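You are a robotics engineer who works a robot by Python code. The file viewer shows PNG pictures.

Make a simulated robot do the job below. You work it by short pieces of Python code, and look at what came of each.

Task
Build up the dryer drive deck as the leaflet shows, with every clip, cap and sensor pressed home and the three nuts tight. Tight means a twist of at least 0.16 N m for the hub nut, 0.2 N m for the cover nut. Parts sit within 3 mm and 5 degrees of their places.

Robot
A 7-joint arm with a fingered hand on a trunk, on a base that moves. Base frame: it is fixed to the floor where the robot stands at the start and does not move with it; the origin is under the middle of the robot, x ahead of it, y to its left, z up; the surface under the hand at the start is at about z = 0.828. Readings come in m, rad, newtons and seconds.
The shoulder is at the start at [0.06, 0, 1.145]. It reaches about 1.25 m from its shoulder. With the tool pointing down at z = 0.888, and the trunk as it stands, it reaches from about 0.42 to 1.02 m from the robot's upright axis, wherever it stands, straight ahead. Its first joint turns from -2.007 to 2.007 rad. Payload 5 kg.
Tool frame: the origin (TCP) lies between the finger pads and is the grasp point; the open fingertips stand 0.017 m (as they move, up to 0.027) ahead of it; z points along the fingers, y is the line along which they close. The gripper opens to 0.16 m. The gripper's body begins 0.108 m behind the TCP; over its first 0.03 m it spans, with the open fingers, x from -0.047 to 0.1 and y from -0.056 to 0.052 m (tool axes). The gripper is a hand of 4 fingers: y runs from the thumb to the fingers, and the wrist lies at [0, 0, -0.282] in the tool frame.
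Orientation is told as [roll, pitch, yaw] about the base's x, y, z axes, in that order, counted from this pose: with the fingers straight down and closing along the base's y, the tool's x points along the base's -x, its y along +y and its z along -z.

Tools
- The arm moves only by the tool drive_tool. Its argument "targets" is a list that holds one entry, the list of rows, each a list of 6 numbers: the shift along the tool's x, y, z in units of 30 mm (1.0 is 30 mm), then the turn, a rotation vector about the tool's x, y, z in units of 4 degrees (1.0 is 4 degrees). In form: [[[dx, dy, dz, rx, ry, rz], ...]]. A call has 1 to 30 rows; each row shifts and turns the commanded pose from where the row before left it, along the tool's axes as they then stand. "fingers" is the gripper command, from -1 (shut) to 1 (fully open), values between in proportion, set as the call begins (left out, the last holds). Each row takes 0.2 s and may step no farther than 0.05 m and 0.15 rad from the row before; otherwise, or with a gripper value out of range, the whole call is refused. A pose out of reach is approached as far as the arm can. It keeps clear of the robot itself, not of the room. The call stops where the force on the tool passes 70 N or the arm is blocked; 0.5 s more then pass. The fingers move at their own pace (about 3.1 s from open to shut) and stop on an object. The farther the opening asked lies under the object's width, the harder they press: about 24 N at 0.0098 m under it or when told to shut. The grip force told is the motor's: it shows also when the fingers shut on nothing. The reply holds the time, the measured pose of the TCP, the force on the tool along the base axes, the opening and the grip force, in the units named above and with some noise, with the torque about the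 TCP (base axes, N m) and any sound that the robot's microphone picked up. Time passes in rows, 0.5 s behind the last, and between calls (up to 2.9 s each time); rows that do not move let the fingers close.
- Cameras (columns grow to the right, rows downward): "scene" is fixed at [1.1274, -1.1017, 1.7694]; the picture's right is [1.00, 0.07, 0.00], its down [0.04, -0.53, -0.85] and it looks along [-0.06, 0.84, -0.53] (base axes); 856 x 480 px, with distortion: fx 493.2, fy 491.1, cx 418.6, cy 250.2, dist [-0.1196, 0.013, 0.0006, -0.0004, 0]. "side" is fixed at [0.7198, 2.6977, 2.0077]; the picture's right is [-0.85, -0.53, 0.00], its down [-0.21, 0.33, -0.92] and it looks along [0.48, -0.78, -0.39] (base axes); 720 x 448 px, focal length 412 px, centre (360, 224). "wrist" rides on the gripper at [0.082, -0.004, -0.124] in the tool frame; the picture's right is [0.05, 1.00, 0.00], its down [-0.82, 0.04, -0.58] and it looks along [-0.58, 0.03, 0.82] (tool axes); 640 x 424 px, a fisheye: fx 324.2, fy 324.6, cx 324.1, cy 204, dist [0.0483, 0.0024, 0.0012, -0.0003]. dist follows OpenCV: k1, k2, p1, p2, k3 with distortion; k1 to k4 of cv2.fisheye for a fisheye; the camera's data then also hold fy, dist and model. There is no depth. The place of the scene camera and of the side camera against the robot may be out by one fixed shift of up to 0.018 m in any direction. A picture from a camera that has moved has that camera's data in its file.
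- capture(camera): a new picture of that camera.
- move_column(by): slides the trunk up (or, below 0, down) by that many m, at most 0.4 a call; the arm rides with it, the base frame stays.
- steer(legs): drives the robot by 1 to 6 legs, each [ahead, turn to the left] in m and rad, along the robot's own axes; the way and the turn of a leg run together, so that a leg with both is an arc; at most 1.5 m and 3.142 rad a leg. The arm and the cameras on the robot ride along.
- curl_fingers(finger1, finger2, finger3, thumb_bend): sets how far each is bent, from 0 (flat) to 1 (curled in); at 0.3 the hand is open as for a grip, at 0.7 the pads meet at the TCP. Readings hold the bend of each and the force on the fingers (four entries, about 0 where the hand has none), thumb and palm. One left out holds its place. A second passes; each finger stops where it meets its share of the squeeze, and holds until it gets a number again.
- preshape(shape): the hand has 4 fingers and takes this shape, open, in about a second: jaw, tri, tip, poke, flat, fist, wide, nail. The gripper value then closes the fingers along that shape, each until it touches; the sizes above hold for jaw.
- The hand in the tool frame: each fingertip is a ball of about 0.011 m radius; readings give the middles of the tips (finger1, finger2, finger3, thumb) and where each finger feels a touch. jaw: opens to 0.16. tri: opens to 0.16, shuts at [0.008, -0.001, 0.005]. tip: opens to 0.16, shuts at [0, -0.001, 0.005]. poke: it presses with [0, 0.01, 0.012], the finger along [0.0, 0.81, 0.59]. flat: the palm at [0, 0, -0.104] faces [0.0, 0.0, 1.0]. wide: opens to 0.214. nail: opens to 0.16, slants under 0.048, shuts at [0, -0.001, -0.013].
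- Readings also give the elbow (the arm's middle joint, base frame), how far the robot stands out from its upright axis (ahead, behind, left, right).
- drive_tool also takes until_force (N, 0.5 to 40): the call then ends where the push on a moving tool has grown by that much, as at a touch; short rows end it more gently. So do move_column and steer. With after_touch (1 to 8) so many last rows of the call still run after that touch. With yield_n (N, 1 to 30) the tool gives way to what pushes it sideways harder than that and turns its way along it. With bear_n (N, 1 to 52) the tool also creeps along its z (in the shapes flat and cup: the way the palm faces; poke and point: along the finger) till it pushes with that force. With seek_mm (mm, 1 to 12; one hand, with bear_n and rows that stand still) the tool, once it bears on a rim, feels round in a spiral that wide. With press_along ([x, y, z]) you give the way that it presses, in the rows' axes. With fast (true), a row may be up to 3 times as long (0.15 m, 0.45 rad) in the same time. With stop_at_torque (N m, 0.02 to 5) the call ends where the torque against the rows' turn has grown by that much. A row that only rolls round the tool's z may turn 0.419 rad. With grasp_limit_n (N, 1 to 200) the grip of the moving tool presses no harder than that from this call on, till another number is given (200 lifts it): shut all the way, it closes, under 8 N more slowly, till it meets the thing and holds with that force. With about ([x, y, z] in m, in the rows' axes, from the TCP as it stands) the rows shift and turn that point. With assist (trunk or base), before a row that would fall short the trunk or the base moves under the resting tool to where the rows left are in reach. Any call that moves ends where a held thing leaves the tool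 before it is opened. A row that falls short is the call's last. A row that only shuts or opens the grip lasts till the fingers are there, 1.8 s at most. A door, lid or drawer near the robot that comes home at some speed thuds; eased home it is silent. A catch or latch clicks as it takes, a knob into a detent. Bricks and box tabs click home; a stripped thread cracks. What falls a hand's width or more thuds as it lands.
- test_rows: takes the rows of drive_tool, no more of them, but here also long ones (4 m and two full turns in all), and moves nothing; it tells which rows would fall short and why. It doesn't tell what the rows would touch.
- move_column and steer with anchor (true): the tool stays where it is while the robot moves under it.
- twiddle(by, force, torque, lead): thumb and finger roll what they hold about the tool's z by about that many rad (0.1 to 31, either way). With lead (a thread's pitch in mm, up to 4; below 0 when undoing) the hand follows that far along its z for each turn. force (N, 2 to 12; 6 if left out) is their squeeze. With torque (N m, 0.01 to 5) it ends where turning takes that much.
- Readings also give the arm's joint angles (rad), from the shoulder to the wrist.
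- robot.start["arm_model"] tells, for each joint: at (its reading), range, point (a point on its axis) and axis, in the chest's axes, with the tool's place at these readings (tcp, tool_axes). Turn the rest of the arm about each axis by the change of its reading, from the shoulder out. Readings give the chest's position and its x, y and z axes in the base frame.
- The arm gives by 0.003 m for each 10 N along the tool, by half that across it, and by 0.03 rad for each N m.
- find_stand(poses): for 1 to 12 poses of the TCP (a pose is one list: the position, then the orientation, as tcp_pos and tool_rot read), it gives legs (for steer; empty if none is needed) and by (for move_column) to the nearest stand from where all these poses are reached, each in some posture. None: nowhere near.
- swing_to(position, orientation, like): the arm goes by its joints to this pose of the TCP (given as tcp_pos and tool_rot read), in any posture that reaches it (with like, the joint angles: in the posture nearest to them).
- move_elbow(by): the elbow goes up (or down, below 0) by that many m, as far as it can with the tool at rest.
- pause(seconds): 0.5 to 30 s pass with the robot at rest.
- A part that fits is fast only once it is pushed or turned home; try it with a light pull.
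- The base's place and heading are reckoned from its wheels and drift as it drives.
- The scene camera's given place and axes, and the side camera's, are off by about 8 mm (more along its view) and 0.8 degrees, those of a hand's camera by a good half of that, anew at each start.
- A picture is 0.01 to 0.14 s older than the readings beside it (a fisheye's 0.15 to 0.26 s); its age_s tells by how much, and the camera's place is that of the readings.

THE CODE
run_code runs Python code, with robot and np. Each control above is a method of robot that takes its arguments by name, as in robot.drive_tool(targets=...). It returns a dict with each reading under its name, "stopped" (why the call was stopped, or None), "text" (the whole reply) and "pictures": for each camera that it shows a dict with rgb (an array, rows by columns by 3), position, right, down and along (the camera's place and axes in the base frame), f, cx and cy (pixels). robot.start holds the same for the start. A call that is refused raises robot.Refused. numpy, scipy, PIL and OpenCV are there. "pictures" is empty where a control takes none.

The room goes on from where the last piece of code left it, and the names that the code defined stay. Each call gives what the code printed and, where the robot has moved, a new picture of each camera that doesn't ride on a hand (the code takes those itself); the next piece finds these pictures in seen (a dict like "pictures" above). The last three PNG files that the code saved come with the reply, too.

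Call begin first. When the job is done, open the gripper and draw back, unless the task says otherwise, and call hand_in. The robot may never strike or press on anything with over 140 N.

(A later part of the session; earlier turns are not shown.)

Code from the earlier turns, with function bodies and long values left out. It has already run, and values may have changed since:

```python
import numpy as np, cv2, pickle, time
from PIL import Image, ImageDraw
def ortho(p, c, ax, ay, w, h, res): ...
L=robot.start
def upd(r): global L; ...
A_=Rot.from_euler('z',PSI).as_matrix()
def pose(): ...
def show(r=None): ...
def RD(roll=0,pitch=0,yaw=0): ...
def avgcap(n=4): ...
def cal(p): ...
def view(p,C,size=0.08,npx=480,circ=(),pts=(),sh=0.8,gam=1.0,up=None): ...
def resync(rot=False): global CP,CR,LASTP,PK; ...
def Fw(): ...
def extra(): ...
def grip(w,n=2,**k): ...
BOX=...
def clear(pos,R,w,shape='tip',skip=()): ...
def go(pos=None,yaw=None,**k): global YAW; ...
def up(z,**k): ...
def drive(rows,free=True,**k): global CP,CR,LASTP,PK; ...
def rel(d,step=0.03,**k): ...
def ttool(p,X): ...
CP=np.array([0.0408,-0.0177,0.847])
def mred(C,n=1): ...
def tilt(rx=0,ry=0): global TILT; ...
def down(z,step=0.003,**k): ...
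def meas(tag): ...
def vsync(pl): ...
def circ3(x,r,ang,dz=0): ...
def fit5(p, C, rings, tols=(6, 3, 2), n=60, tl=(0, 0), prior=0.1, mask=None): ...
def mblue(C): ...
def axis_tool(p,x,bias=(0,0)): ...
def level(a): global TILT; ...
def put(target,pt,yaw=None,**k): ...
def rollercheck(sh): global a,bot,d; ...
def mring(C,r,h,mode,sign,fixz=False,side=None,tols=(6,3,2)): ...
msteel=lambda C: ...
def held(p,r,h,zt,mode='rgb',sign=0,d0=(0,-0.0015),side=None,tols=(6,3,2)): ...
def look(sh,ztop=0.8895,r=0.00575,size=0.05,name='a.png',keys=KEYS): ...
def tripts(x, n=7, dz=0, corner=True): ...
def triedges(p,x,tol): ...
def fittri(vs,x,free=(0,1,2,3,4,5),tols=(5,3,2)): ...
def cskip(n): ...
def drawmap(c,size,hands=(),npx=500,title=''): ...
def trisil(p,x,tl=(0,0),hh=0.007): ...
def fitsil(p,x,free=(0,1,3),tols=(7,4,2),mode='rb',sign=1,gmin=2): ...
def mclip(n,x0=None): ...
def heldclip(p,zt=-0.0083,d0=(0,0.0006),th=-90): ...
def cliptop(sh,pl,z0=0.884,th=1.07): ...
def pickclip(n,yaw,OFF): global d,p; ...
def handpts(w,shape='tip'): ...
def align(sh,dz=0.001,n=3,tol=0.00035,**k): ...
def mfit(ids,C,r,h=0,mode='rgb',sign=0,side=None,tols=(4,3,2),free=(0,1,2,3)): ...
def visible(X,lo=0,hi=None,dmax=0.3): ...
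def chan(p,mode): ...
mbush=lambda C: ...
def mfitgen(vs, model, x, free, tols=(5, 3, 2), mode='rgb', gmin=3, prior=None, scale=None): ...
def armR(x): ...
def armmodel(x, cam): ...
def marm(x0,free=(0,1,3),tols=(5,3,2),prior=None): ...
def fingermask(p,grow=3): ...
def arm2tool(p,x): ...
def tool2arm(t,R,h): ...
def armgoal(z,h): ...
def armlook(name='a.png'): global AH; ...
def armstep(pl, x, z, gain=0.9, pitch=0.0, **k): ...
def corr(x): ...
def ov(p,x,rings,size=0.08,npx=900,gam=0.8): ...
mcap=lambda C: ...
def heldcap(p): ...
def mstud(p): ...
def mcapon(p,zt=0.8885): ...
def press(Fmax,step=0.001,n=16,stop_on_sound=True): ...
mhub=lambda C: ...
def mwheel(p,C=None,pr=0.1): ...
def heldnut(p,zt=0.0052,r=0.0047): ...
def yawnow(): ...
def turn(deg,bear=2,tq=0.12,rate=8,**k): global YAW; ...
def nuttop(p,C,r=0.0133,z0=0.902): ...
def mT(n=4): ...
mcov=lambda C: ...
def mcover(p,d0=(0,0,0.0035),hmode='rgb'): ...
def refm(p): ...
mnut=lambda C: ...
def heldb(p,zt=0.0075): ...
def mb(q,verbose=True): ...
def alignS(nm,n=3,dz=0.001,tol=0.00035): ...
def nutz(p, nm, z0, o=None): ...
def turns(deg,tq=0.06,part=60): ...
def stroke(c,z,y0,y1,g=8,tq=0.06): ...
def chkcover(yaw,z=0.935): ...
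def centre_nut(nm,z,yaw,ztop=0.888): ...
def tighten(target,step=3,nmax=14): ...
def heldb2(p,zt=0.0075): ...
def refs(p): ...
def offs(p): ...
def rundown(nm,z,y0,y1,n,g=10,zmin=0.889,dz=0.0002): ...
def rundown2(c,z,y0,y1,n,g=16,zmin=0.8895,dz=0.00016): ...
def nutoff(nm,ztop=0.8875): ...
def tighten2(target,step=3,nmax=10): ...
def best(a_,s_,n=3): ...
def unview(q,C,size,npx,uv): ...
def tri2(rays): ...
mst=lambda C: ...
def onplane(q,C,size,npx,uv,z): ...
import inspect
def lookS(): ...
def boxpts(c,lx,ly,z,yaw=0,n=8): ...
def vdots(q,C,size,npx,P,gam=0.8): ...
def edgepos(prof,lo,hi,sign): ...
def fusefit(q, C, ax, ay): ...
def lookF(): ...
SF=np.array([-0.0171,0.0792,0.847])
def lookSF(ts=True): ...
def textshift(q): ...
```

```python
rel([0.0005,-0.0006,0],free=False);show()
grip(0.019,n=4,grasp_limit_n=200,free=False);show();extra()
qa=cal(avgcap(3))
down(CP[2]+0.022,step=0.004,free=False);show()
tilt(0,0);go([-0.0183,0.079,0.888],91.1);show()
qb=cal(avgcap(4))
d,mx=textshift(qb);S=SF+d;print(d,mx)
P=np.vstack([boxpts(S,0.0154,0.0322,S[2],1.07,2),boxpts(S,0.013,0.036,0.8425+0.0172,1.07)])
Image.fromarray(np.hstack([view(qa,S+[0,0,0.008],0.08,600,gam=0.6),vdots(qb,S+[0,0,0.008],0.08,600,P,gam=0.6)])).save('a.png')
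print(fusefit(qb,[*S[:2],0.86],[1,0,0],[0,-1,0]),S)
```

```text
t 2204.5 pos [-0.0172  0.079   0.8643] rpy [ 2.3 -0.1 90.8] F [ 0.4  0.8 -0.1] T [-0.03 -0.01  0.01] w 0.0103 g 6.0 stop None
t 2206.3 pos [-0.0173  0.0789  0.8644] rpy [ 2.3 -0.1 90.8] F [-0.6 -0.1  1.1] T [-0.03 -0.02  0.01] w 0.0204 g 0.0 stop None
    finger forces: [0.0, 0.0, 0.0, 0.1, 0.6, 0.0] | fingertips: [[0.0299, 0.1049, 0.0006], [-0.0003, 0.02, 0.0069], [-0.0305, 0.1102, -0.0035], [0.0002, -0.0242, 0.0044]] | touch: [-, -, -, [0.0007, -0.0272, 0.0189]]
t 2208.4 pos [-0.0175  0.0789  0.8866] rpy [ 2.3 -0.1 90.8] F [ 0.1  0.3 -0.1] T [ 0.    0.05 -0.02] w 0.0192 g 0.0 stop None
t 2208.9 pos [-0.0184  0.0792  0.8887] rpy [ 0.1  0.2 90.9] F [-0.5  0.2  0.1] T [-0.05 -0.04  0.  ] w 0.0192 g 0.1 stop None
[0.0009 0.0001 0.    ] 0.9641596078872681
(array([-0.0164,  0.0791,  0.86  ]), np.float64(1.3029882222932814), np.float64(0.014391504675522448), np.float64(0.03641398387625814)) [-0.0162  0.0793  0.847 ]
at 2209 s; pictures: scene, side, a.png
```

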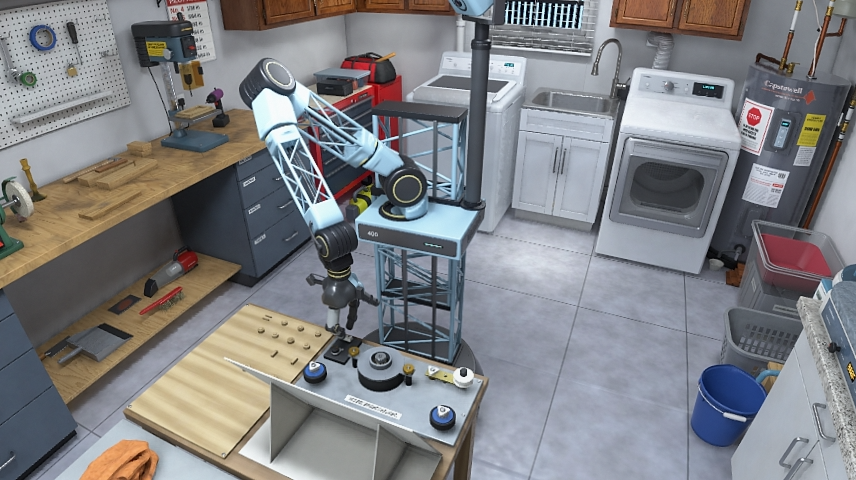

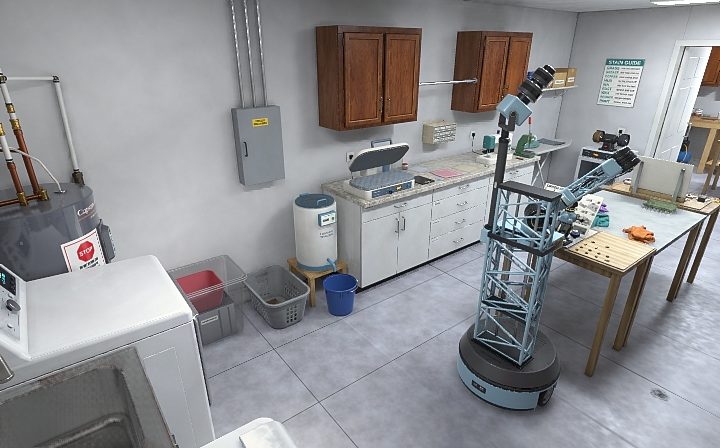

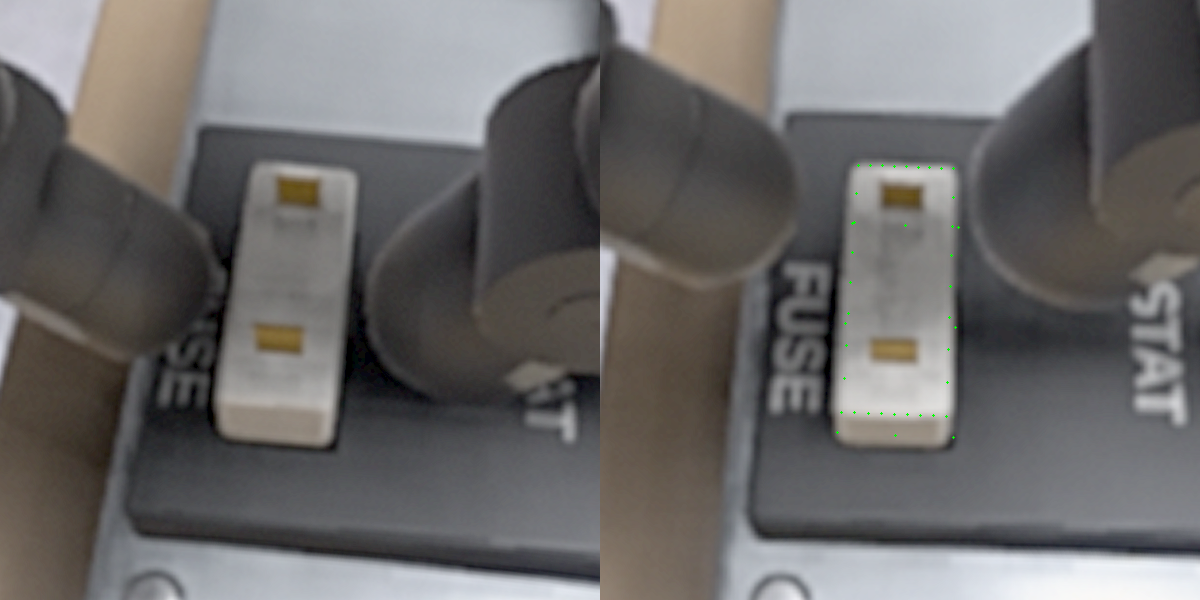

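```python
print([l for l in L['text'].split('\n')])
drive([[0]*6]*6,fingers=-1,grasp_limit_n=12,free=False);show();extra()
go([-0.0175,0.0792,0.882],91.1);show()
qc=cal(avgcap(3));c,a,w,l=fusefit(qc,[-0.0164,0.0791,0.86],[1,0,0],[0,-1,0]);print(c,a,w,l,ttool(qc,c)*1000)
Image.fromarray(view(qc,S+[0,0,0.012],0.08,700,gam=0.6)).save('a.png')
```

```text
['time_s: 2209.4', 'tcp_pos: [0.9014, -0.0755, 0.8873]', 'tool_rot: [0.004, 0.002, -0.327]', 'ft_force: [-0.1, 0.7, 0.5]', 'mean force: [0.0, -0.15, 0.25]', 'ft_torque: [-0.01, 0.01, 0.01]', 'width: 0.0192', 'grasp_force: 0.1', 'shape: tip', 'bend: [0.02, 0.65, 0.02, 0.65]', 'finger forces: [0.0, 0.0, 0.0, 0.0, 0.1, 0.0]', 'fingertips: [[0.0297, 0.1242, -0.0149], [-0.0003, 0.02, 0.0069], [-0.0309, 0.1235, -0.0128], [0.0003, -0.0218, 0.004]]', 'joint angles: [0.937, 0.803, 1.148, 2.375, -1.176, 0.791, -1.986]', 'elbow: [0.6775, 0.1814, 1.4831]', 'trunk travel left (down, up): [-0.503, 0.487]', 'robot x, y, heading: [1.0265, 0.4103, -1.838]', 'stands out: [0.578, 0.31, 0.35, 0.366]', 'chest position: [1.0265, 0.4082, 1.1482]', 'chest axes: [[-0.2681, -0.9634, -0.0002], [0.9634, -0.2681, 0.0001], [-0.0001, -0.0001, 1.0]]']
t 2211.7 pos [-0.0174  0.0803  0.8874] rpy [ 0.2  0.1 90.9] F [ 0.3  0.1 -0.5] T [0.04 0.01 0.01] w 0.0001 g 11.6 stop None
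    finger forces: [0.0, 0.0, 0.0, 0.0, 0.0, 0.0] | fingertips: [[0.0302, 0.0969, 0.0044], [-0.0003, 0.0072, 0.0061], [-0.0302, 0.0998, 0.0027], [-0.0002, -0.0098, 0.0041]]
t 2212.4 pos [-0.0163  0.0808  0.8813] rpy [ 0.2  0.1 90.9] F [ 0.2 -0.6  1.1] T [ 0.01 -0.02  0.02] w 0.0001 g 12.3 stop None
[-0.0181  0.0774  0.86  ] 4.243889420850726 0.01588177882283926 0.03334684218466282 [ 2.4837  1.2371 21.5037]
at 2213 s; pictures: scene, side, a.png
```

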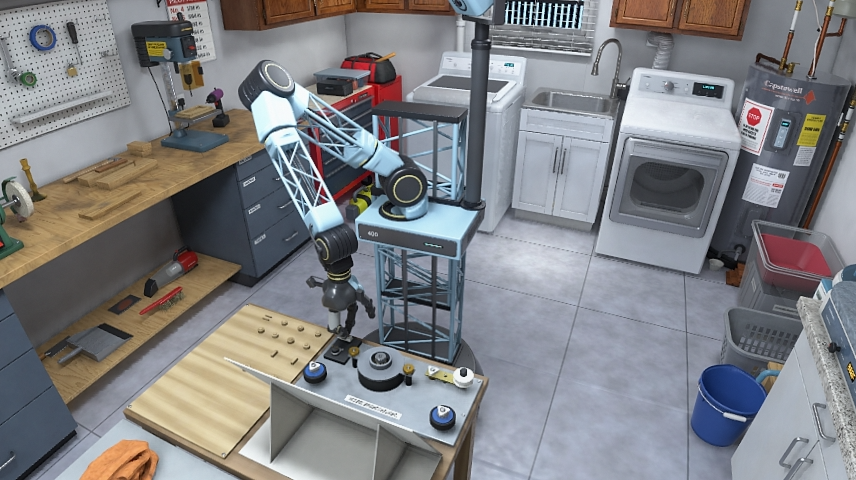

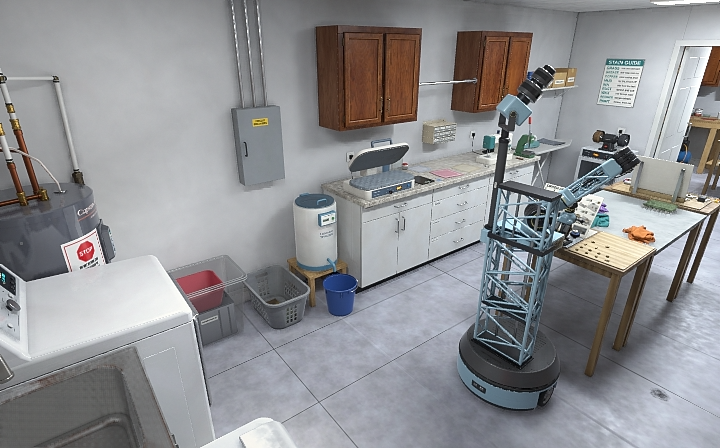

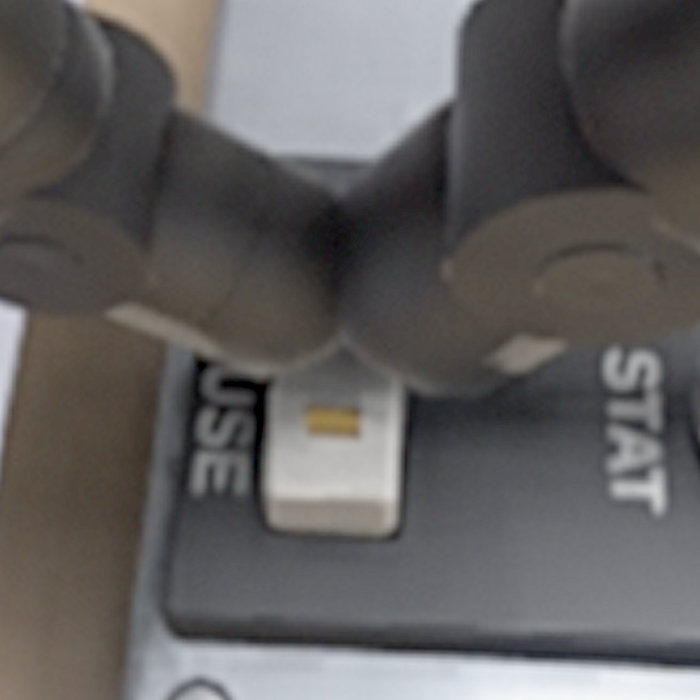

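```python
def nearend(q,z=0.86):
    c=[-0.0164,0.066,z]
    T=ortho(qb,c,[1,0,0],[0,-1,0],0.018,0.012,0.0001).mean(2).astype(np.float32)
    I=ortho(q,c,[1,0,0],[0,-1,0],0.028,0.022,0.0001).mean(2).astype(np.float32)
    m=cv2.matchTemplate(I,T,cv2.TM_CCOEFF_NORMED);_,mx,_,l=cv2.minMaxLoc(m)
    return np.array([-0.0164,0.0791,z])+[(l[0]-(I.shape[1]-T.shape[1])/2)*1e-4,-(l[1]-(I.shape[0]-T.shape[0])/2)*1e-4,0],mx
c,mx=nearend(qc);tt=ttool(qc,c);print(c,mx,tt*1000)
d=qc['Rt']@np.array([tt[0],tt[1]-0.0035,0]);print(d)
if mx>0.7 and np.linalg.norm(d)<0.005: rel([d[0],d[1],0])
qc=cal(avgcap(3));c,mx=nearend(qc);tt=ttool(qc,c);print(c,mx,tt*1000);show()
Image.fromarray(view(qc,S+[0,0,0.012],0.08,700,gam=0.6)).save('a.png')
```

```text
[-0.0173  0.079   0.86  ] 0.9863829016685486 [ 0.9467  0.4114 21.4996]
[ 0.0031 -0.0009 -0.    ]
[-0.0168  0.0786  0.86  ] 0.9684253334999084 [ 0.0697  3.0449 21.5038]
t 2213.9 pos [-0.0139  0.0786  0.881 ] rpy [ 0.2  0.1 90.9] F [-0.4  0.6  0.1] T [-0.01  0.03  0.01] w 0.0001 g 12.3 stop None
at 2214 s; pictures: scene, side, a.png
```

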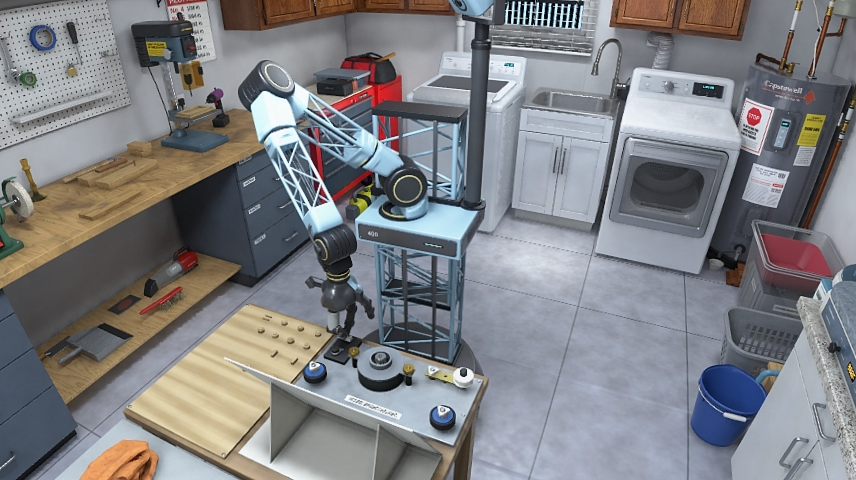

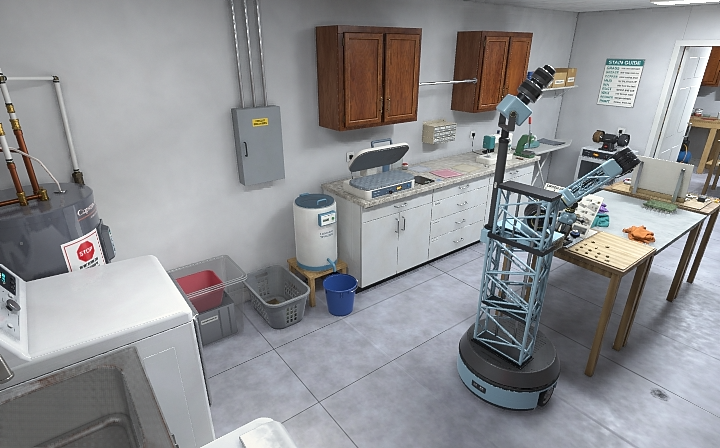

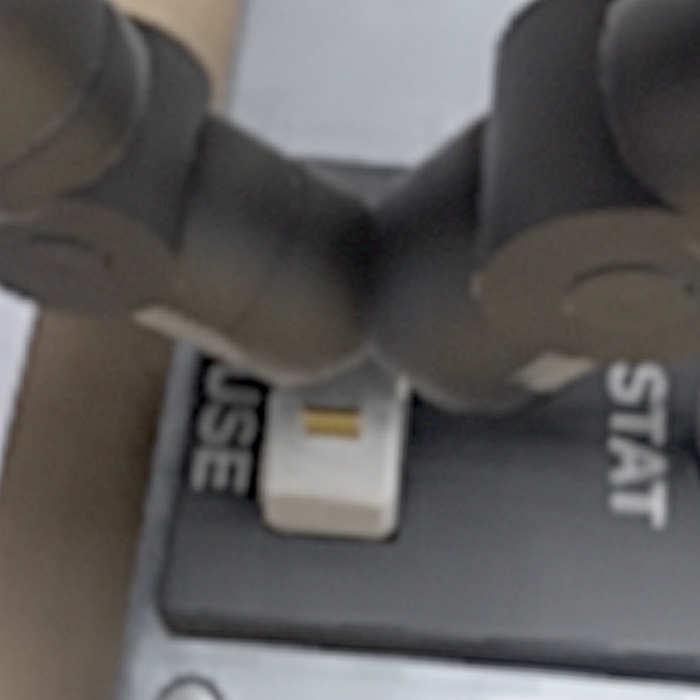

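```python
press(13.0,0.001,12);show();extra()
qd=cal(avgcap(3))
Image.fromarray(view(qd,S+[0,0,0.012],0.08,700,gam=0.6)).save('a.png')
```

```text
CPz 0.8806 z 0.8809 F [-0.1  0.2  3.1] tips [[0.0072, 0.0061], [-0.0098, 0.0041]]  
CPz 0.8796 z 0.8807 F [-0.7 -0.2  5.9] tips [[0.0072, 0.0061], [-0.0098, 0.0041]]  
CPz 0.8786 z 0.8805 F [-1.2 -0.4  9.2] tips [[0.0072, 0.0061], [-0.0098, 0.0041]]  
CPz 0.8776 z 0.8805 F [-1.2 -0.5  8.1] tips [[0.0072, 0.0061], [-0.0098, 0.0041]]  
CPz 0.8766 z 0.8813 F [-1.2 -0.7 12.4] tips [[0.0072, 0.0061], [-0.0098, 0.0041]]  
CPz 0.8756 z 0.8811 F [-1.9  0.7 14.6] tips [[0.0072, 0.0061], [-0.0111, 0.0037]]  
t 2218.1 pos [-0.0145  0.0798  0.8811] rpy [ 0.2  0.1 91. ] F [-2.4  0.4 15.4] T [0.01 0.11 0.02] w 0.0001 g 12.1 stop None
    finger forces: [0.0, 0.1, 0.0, 0.0, 0.0, 0.0] | fingertips: [[0.0299, 0.0939, 0.0041], [-0.0003, 0.0072, 0.0061], [-0.0305, 0.0941, 0.0041], [0.0009, -0.0111, 0.0037]]
at 2219 s; pictures: scene, side, a.png
```

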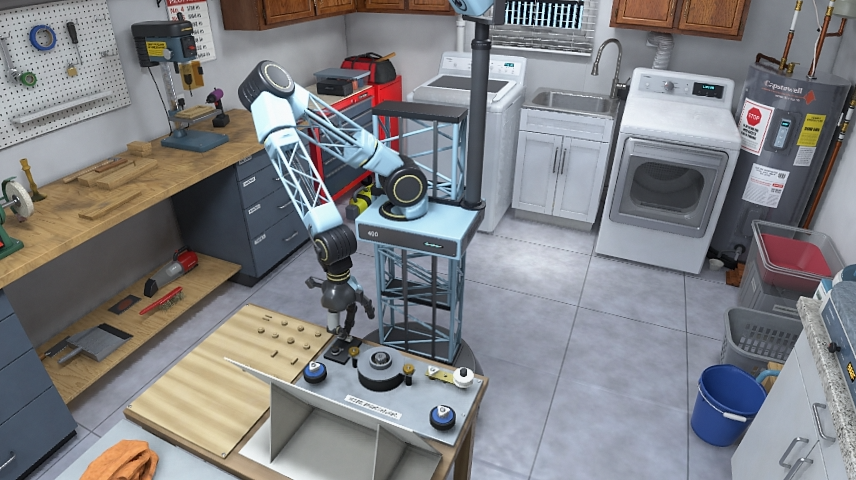

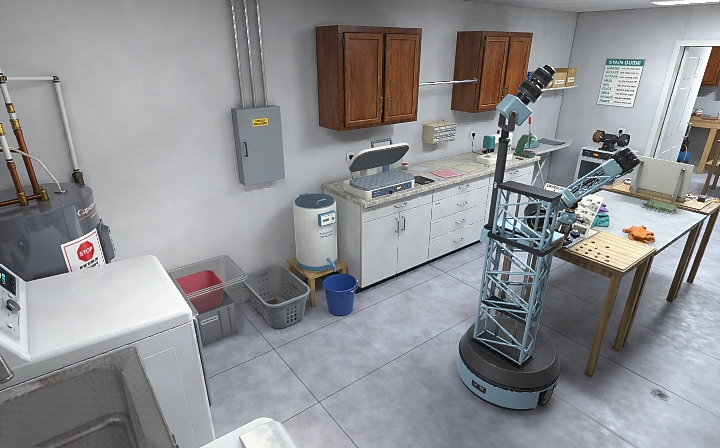

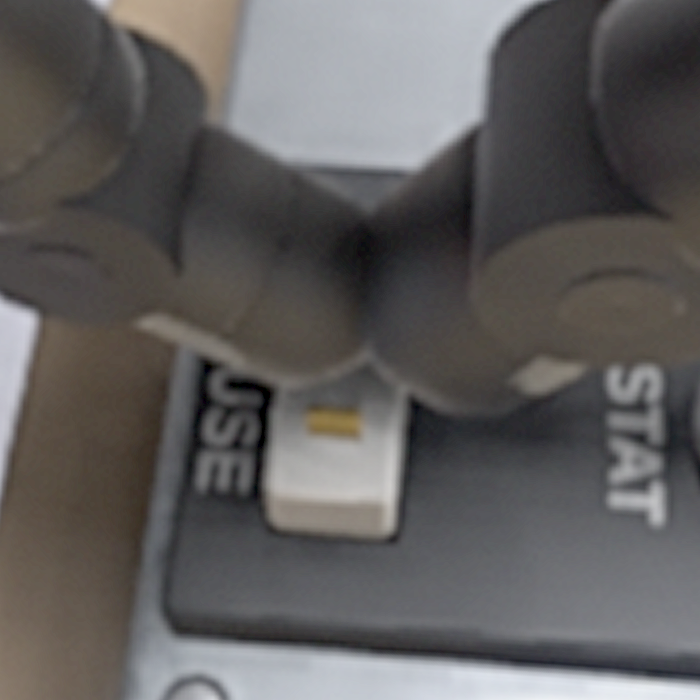

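```python
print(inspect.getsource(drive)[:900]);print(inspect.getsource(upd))
rel([0,0,0.012],step=0.004,free=False);resync();show()
up(0.925)
grip(0.06,n=3,grasp_limit_n=200)
print(clear(np.array([0.02,0.0792,0.90]),RD(0,0,0),0.06),clear(np.array([0.03,0.0792,0.91]),RD(0,0,0),0.06),clear(np.array([0.045,0.0792,0.915]),RD(0,0,0),0.06))
```

```text
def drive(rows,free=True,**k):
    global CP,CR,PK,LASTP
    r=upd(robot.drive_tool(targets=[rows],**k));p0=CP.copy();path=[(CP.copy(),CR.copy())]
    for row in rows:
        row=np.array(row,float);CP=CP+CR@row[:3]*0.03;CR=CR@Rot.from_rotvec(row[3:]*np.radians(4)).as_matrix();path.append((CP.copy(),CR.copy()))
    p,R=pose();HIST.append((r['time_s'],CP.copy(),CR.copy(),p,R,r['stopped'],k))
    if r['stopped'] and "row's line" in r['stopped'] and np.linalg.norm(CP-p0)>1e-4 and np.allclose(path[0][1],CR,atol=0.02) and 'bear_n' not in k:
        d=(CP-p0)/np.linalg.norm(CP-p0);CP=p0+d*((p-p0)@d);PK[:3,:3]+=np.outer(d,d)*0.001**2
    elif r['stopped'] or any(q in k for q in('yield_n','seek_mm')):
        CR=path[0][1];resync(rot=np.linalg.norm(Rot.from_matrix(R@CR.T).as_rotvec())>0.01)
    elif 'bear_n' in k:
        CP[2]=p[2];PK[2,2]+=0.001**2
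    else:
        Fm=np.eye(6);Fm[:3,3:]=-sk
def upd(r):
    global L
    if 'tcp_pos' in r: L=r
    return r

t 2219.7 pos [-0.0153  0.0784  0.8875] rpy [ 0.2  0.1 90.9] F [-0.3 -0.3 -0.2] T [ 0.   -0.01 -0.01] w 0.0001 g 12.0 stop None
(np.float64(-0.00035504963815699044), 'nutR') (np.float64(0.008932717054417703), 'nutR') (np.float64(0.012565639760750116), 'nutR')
at 2222 s; pictures: scene, side
```

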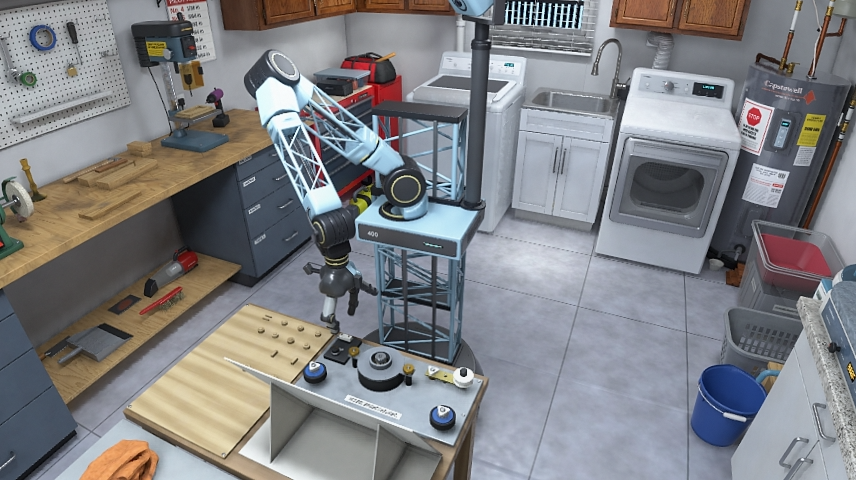

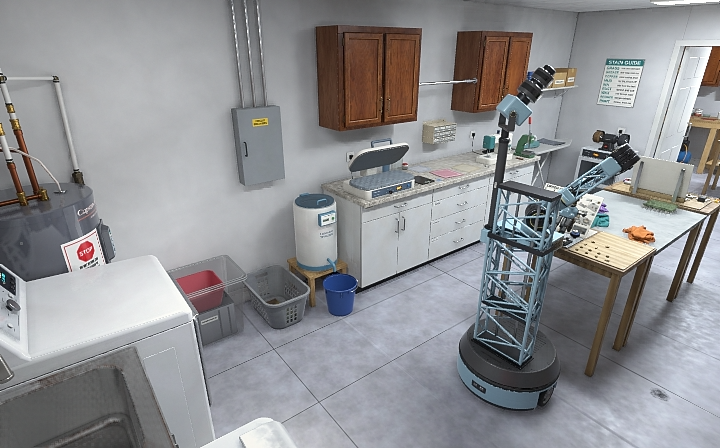

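```python
SND=[]
def upd(r):
    global L
    if 'tcp_pos' in r: L=r
    for l in r.get('text','').split('\n'):
        if 'heard' in l: SND.append((r.get('time_s'),l));print('  >>',l)
    return r
go([-0.06,0.079,0.94],91.1)
go([-0.10,0.079,0.94],1.1);show()
go([-0.10,0.079,0.872],1.1);show()
s1=cal(avgcap(6))
Image.fromarray(view(s1,[-0.0164,0.079,0.85],0.07,900,gam=0.7)).save('a.png')
Image.fromarray(s1['rgb']).save('b.png')
Image.fromarray(ortho(s1,[-0.0164-0.0068,0.079,0.852],[0,-1,0],[0,0,-1],0.06,0.04,0.00007)).save('c.png')
```

```text
t 2225.9 pos [-0.0986  0.0791  0.9391] rpy [-0.3 -0.2  1.1] F [0.3 0.1 0.5] T [-0.03  0.01  0.01] w 0.0598 g 0.0 stop None
t 2227.1 pos [-0.0991  0.0794  0.8729] rpy [0.2 0.1 1.3] F [-0.7 -0.2 -0.6] T [-0.01  0.01  0.01] w 0.0598 g 0.0 stop None
at 2228 s; pictures: scene, side, a.png, b.png, c.png
```

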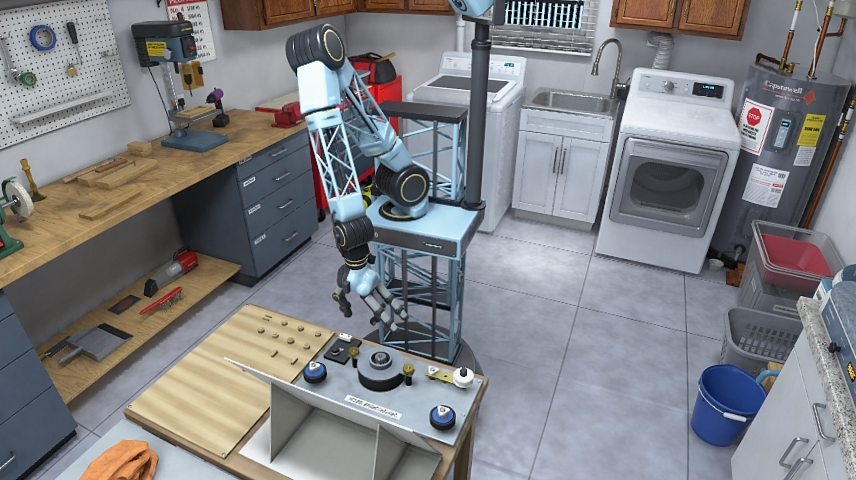

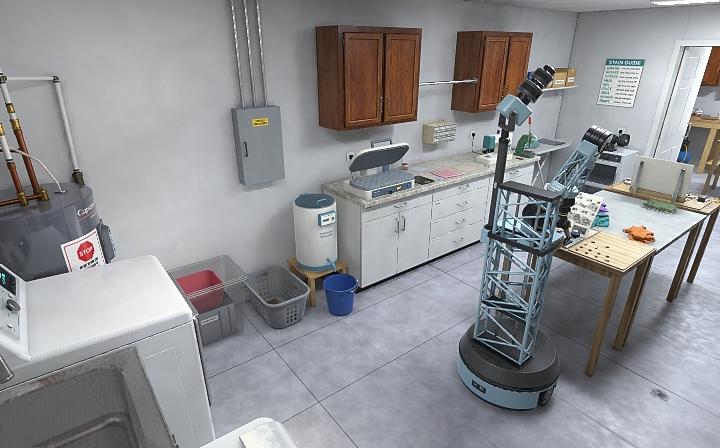

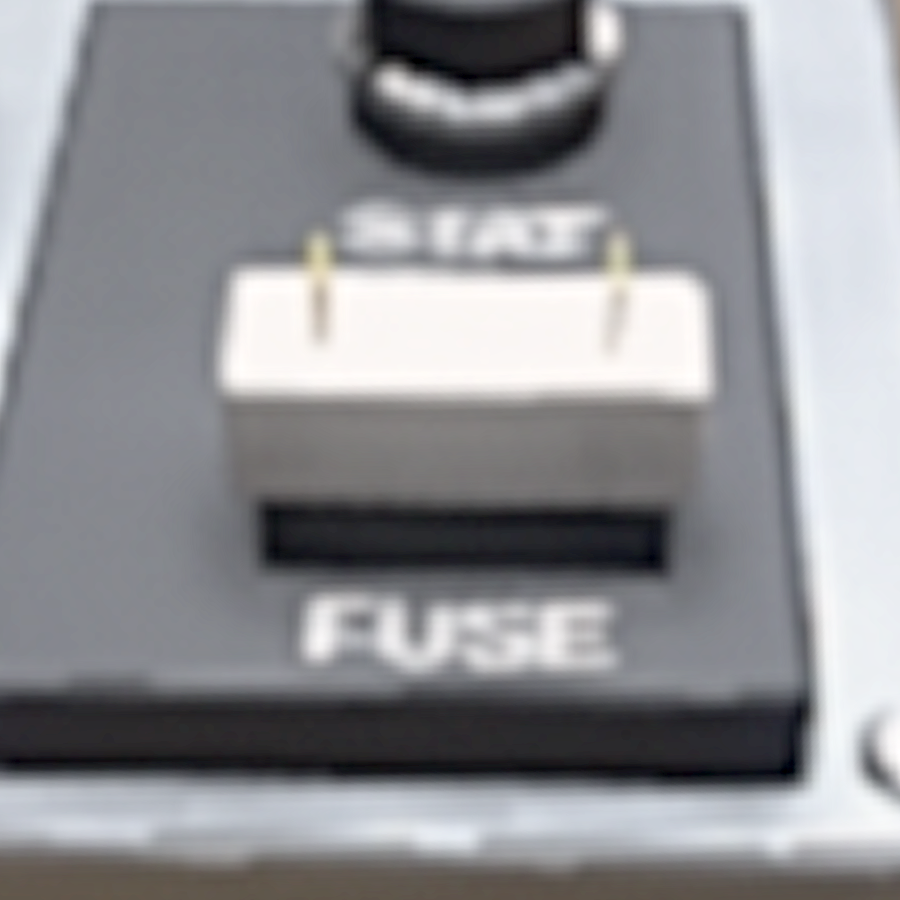

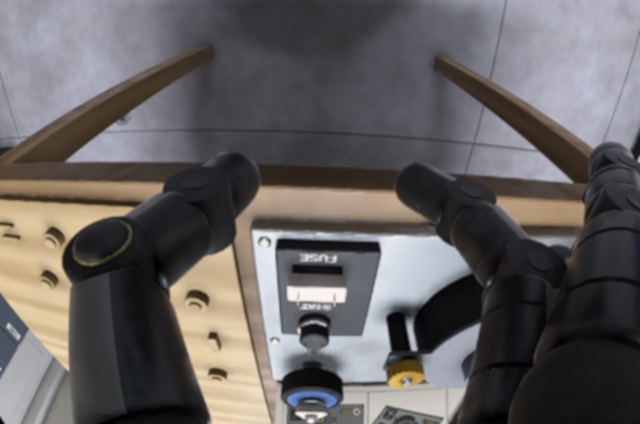

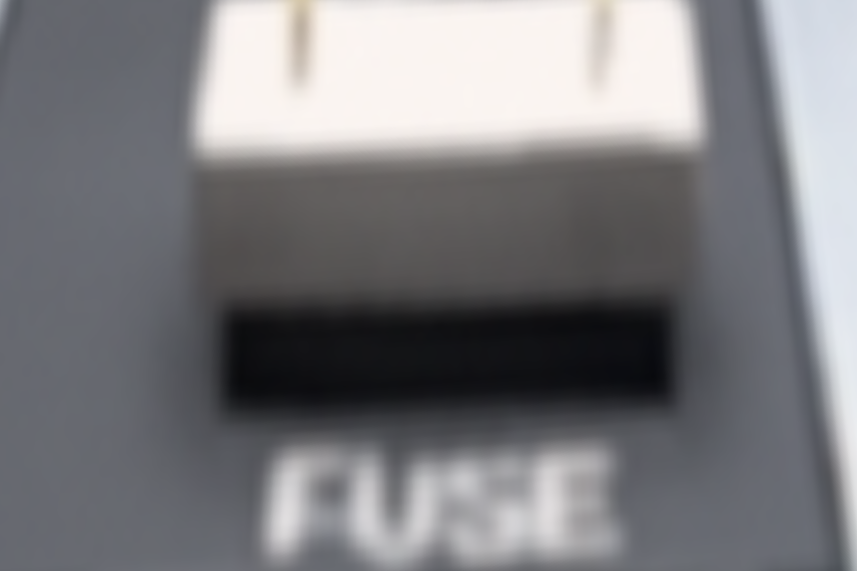

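```python
up(0.94)
grip(0.021,n=3)
go([-0.06,0.079,0.94],91.1)
go([-0.0178,0.079,0.90],91.1)
go([-0.0178,0.079,0.876],91.1);show()
def lookF2():
    q=cal(avgcap(3));c,mx=nearend(q);tt=ttool(q,c);print('fuse',c,round(mx,2),'in tool',(tt*1000).round(2))
    Image.fromarray(view(q,S+[0,0,0.012],0.08,700,gam=0.6)).save('a.png');return q,tt
q,tt=lookF2()
d=q['Rt']@np.array([tt[0],tt[1]+0.0006,0]);rel([d[0],d[1],-0.008],step=0.004);show()
q,tt=lookF2()
```

```text
t 2234.8 pos [-0.0178  0.0782  0.8744] rpy [-0.1 -0.1 90.9] F [0.4 0.  0.9] T [ 0.01 -0.01  0.  ] w 0.0203 g 0.1 stop None
fuse [-0.0168  0.0789  0.86  ] 0.99 in tool [-0.83 -0.54 15.29]
t 2236.2 pos [-0.0186  0.0789  0.8677] rpy [-0.1 -0.1 90.9] F [-0.7  1.1 -0.6] T [ 0.02 -0.    0.04] w 0.0203 g 0.1 stop None
fuse [-0.0169  0.0795  0.86  ] 0.98 in tool [-0.73 -1.56  7.46]
at 2237 s; pictures: scene, side, a.png
```

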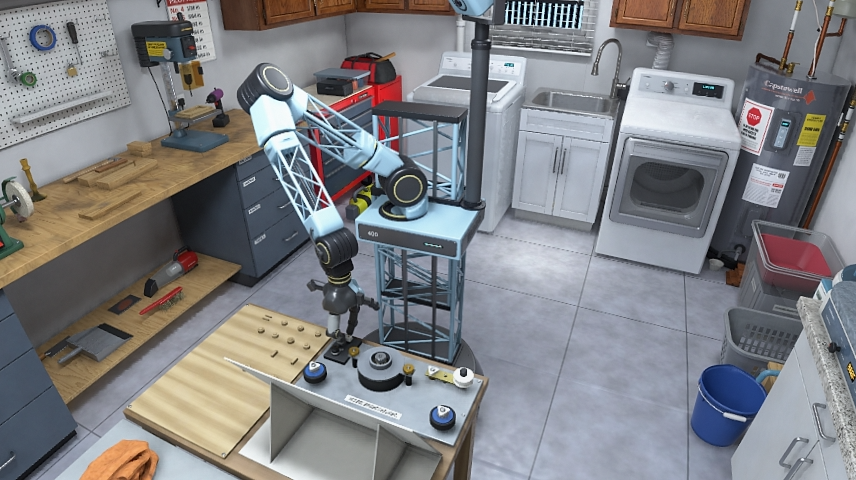

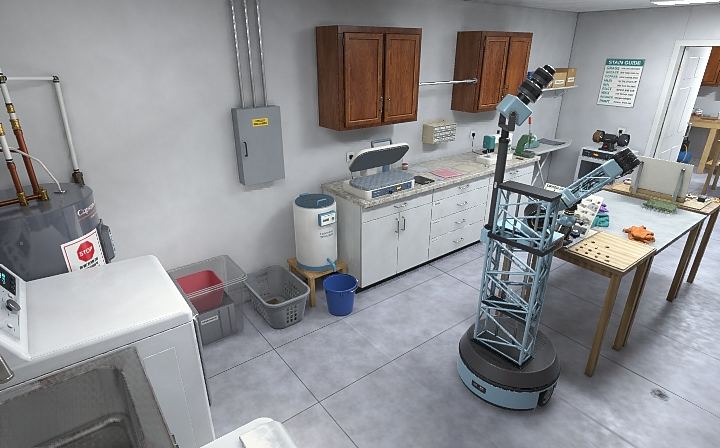

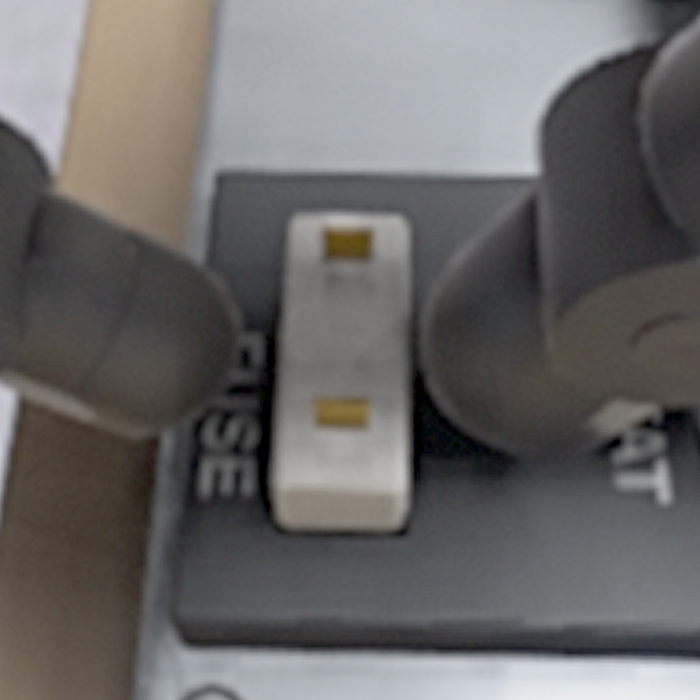

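```python
rel([0.0011,0.0005,-0.001],free=False)
r=down(0.860,step=0.001,until_force=1.5);show();extra()
rel([0,0,0.0008],free=False);show()
q,tt=lookF2()
drive([[0]*6]*8,fingers=-1,grasp_limit_n=6,free=False);show();extra()
pre=cal(avgcap(3))
for i in range(6):
    drive([[0,0,-0.0006/0.03,0,0,0],[0]*6,[0]*6,[0]*6],free=False);f=Fw();print(i,CP[2].round(4),pose()[0].round(4),f.round(1),L['width'],L['stopped'])
    if f[2]<-2.5 or L['stopped']: break
post=cal(avgcap(3));extra()
Image.fromarray(np.hstack([view(x,S+[0,0,0.012],0.08,600,gam=0.6) for x in (pre,post)])).save('b.png')
```

```text
STOP stopped in row 6: the force on the tool changed by as much as was asked; the commanded pose now lies on the row's line, as far along as the tool got
t 2238.9 pos [-0.0184  0.0785  0.8627] rpy [-0.2 -0.1 90.9] F [ 0.5 -0.1  0.4] T [-0.05 -0.02  0.01] w 0.0203 g 0.0 stop stopped in row 6: the force on the tool changed by as much as was asked; the commanded pose now lies on the row's line, as far along as the tool got
    finger forces: [0.1, 0.1, 0.1, 0.1, 0.6, 0.0] | fingertips: [[0.0299, 0.1246, -0.0149], [-0.0002, 0.02, 0.0055], [-0.0302, 0.1255, -0.0148], [-0.0001, -0.0233, 0.0042]] | touch: [-, -, -, [0.0028, -0.0262, 0.0187]] | stopped in row 6: the force on the tool changed by as much as was asked; the commanded pose now lies on the row's line, as far along as the tool got
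t 2239.5 pos [-0.0174  0.0785  0.8637] rpy [-0.1 -0.1 90.9] F [ 0.6 -0.2 -0.8] T [ 0.01 -0.04 -0.03] w 0.0209 g 0.1 stop None
fuse [-0.0166  0.0785  0.86  ] 0.98 in tool [ 0.65 -0.61  3.75]
t 2242.6 pos [-0.0162  0.0788  0.8646] rpy [-0.1 -0.1 90.9] F [-0.1 -0.   0.3] T [-0.01  0.01  0.  ] w 0.0117 g 6.0 stop None
    finger forces: [0.0, 4.7, 0.0, 0.0, 5.1, 0.0] | fingertips: [[0.0301, 0.0962, 0.0044], [-0.0005, 0.0146, 0.0057], [-0.0299, 0.0952, 0.0054], [-0.0008, -0.0179, 0.0036]] | touch: [-, [0.0003, 0.0064, 0.0063], -, [0.0001, -0.0084, 0.0037]]
0 0.8641 [-0.0162  0.0792  0.865 ] [ 0.3 -0.2 -0.1] 0.0114 None
1 0.8647 [-0.0173  0.0796  0.8645] [ 0.3 -0.9 -2.4] 0.0115 None
2 0.8653 [-0.0165  0.0807  0.8645] [ 0.5 -2.1 -2.7] 0.011 None
    finger forces: [0.1, 3.7, 0.0, 0.1, 4.4, 0.0] | fingertips: [[0.0302, 0.094, 0.0052], [-0.0005, 0.0146, 0.0057], [-0.0299, 0.0952, 0.0054], [-0.0008, -0.0179, 0.0036]] | touch: [-, [0.0006, 0.0064, 0.0069], -, [-0.0007, -0.0082, 0.0043]]
at 2247 s; pictures: scene, side, a.png, b.png
```

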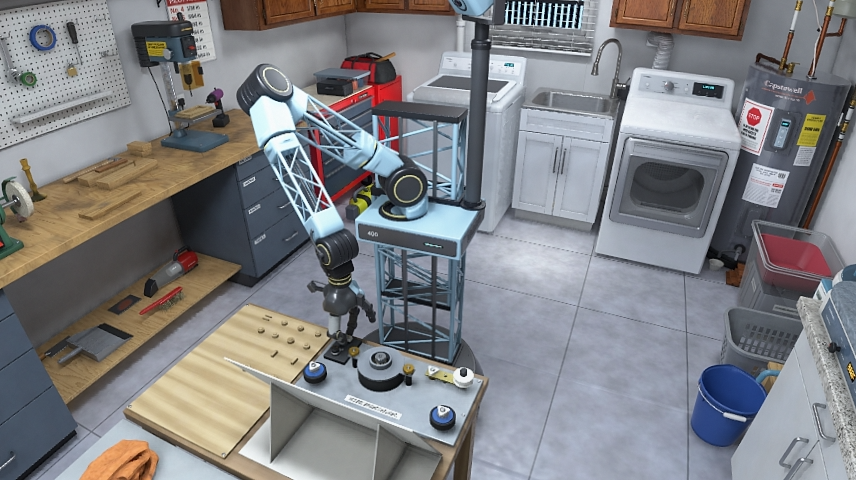

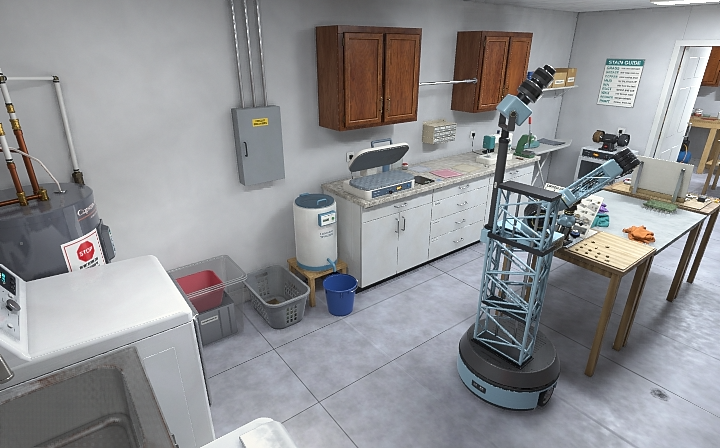

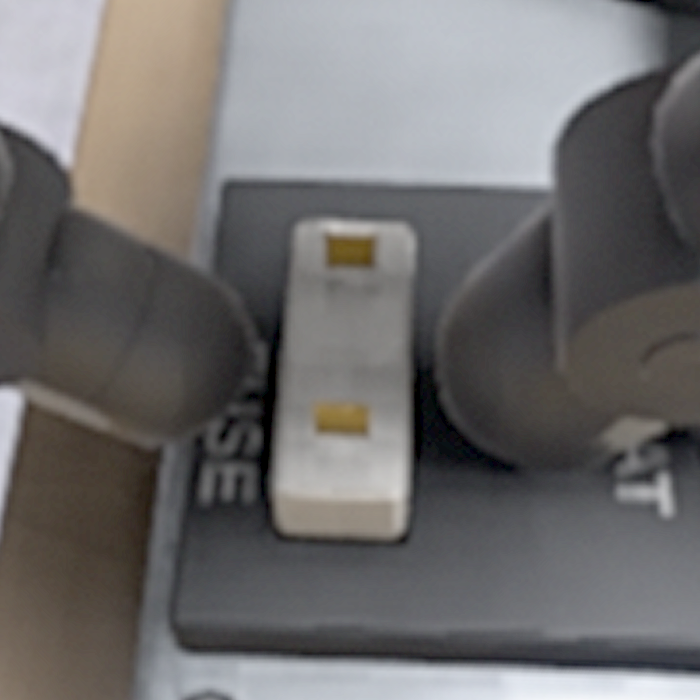

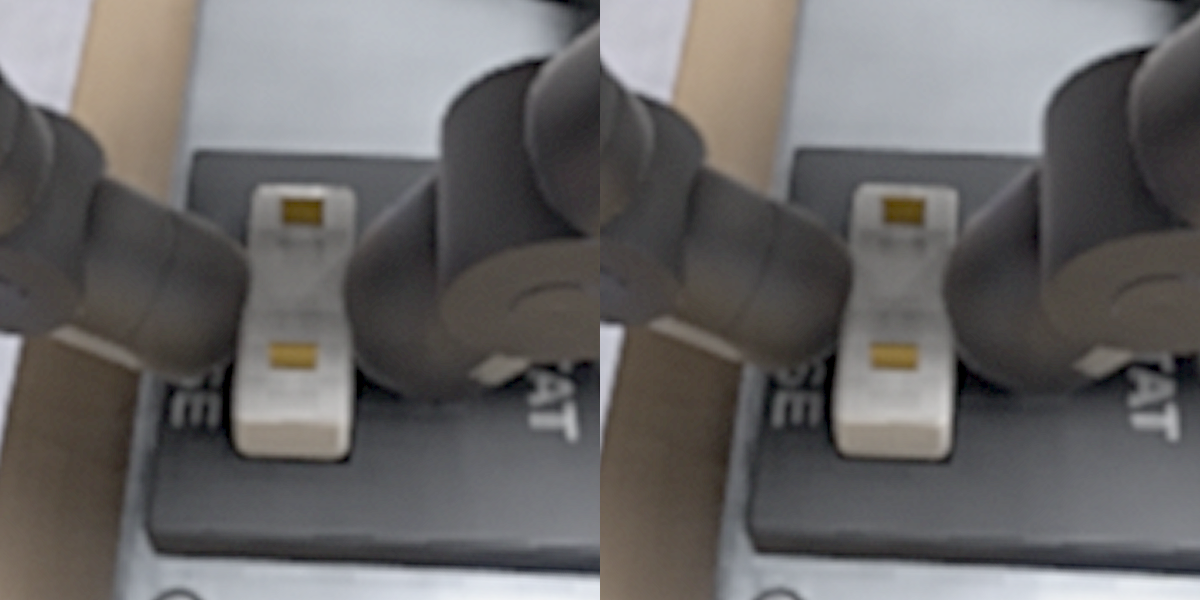

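```python
def mF():
    upd(robot.pause(seconds=1.0))
    l=[x for x in L['text'].split('\n') if x.startswith('mean force')]
    m=np.array(eval(l[0].split(':')[1]))@A_ if l else Fw()
    print('CP',CP.round(4),'pos',pose()[0].round(4),'meanF',m.round(2),L['width']);return m
m=mF()
rel([0,-0.0007,0.0003],free=False);m=mF()
if m[2]>-2.8: rel([0,0,0.0005],free=False);m=mF()
post=cal(avgcap(3));extra()
Image.fromarray(np.hstack([view(x,S+[0,0,0.012],0.08,600,gam=0.6) for x in (pre,post)])).save('b.png')
```

```text
CP [-0.0169  0.0799  0.8653] pos [-0.0165  0.0807  0.8645] meanF [ 0.58 -2.25 -2.34] 0.011
CP [-0.0169  0.0792  0.8656] pos [-0.0169  0.0804  0.8649] meanF [ 1.25 -0.2  -2.72] 0.0109
CP [-0.0169  0.0792  0.8661] pos [-0.0181  0.08    0.8659] meanF [ 0.61  0.42 -2.99] 0.0108
    finger forces: [0.0, 3.9, 0.0, 0.1, 4.2, 0.0] | fingertips: [[0.0302, 0.094, 0.0052], [-0.0005, 0.0146, 0.0057], [-0.0299, 0.0952, 0.0054], [0.0001, -0.0182, 0.0032]] | touch: [-, [0.0012, 0.0064, 0.0056], -, [0.0005, -0.0083, 0.0034]]
at 2251 s; pictures: scene, side, b.png
```

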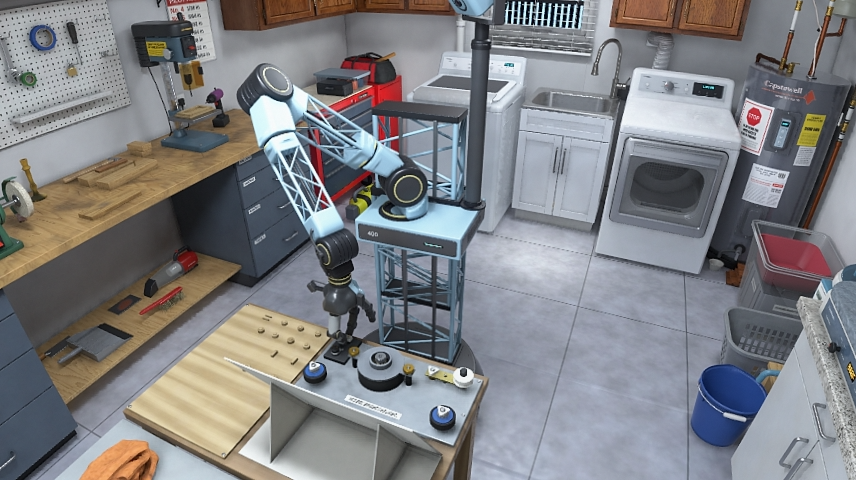

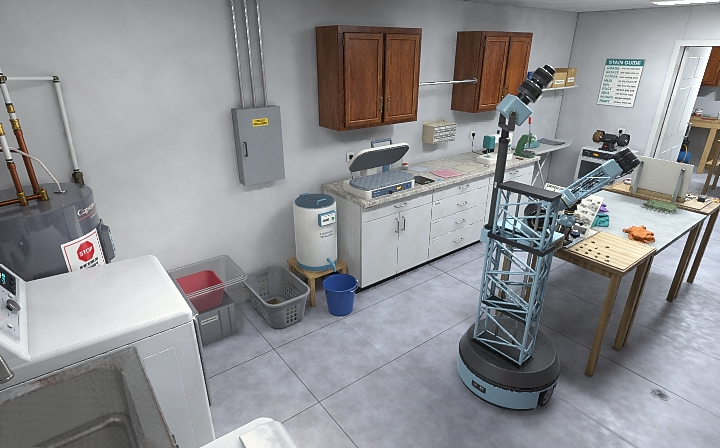

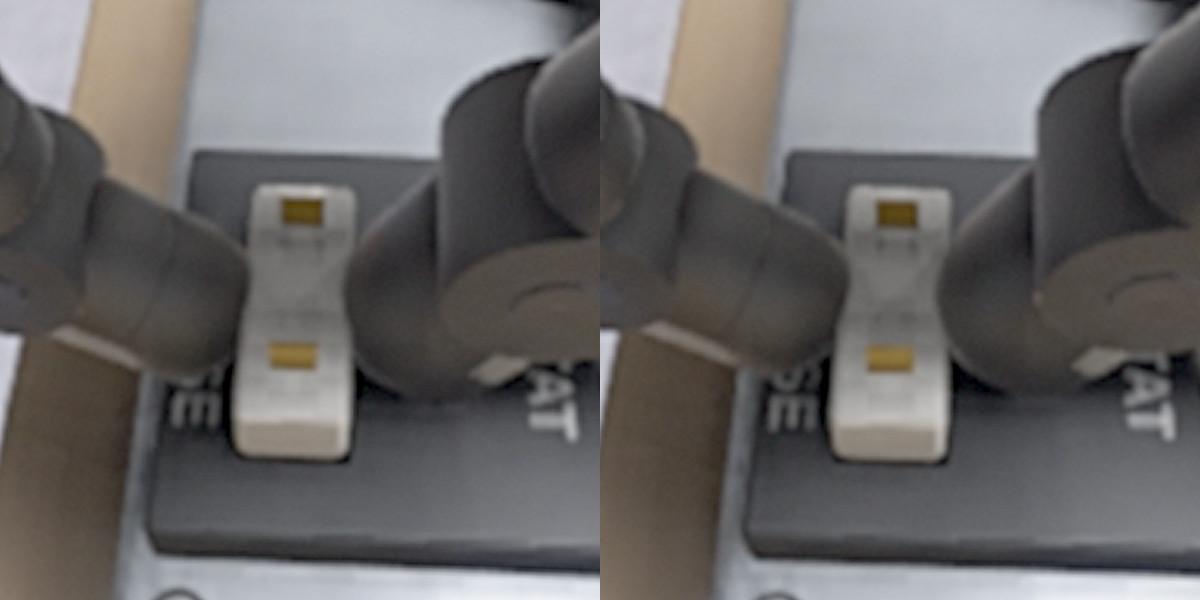

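```python
rel([0,0,-0.001],free=False)
grip(0.021,n=4,grasp_limit_n=200,free=False);show()
down(0.895,step=0.005,free=False);resync()
BOX['fuseI']=[-0.024,-0.009,0.06,0.098,0.868]
up(0.96)
grip(0.12,n=3)
go([-0.02,0.12,0.97],1.1);show()
V=[]
for pos in ([0.0,0.10,0.95],[0.0,0.25,0.95],[0.0,0.40,0.95]):
    go(pos,1.1);V.append(cal(avgcap(4)))
for n,q in zip('abc',V): Image.fromarray(cv2.resize(q['rgb'][::-1,::-1],None,fx=2,fy=2,interpolation=cv2.INTER_CUBIC)).save(n+'.png')
print(SND)
```

```text
t 2253.2 pos [-0.0187  0.0796  0.8675] rpy [-0.1 -0.1 90.9] F [-0.5 -0.3 -0.3] T [ 0.03  0.01 -0.03] w 0.0194 g 0.0 stop None
t 2261.6 pos [-0.0206  0.119   0.9712] rpy [-0.2  0.1  1.1] F [0.3 0.6 0.2] T [0.02 0.05 0.02] w 0.1175 g 0.0 stop None
[]
at 2267 s; pictures: scene, side, a.png, b.png, c.png
```

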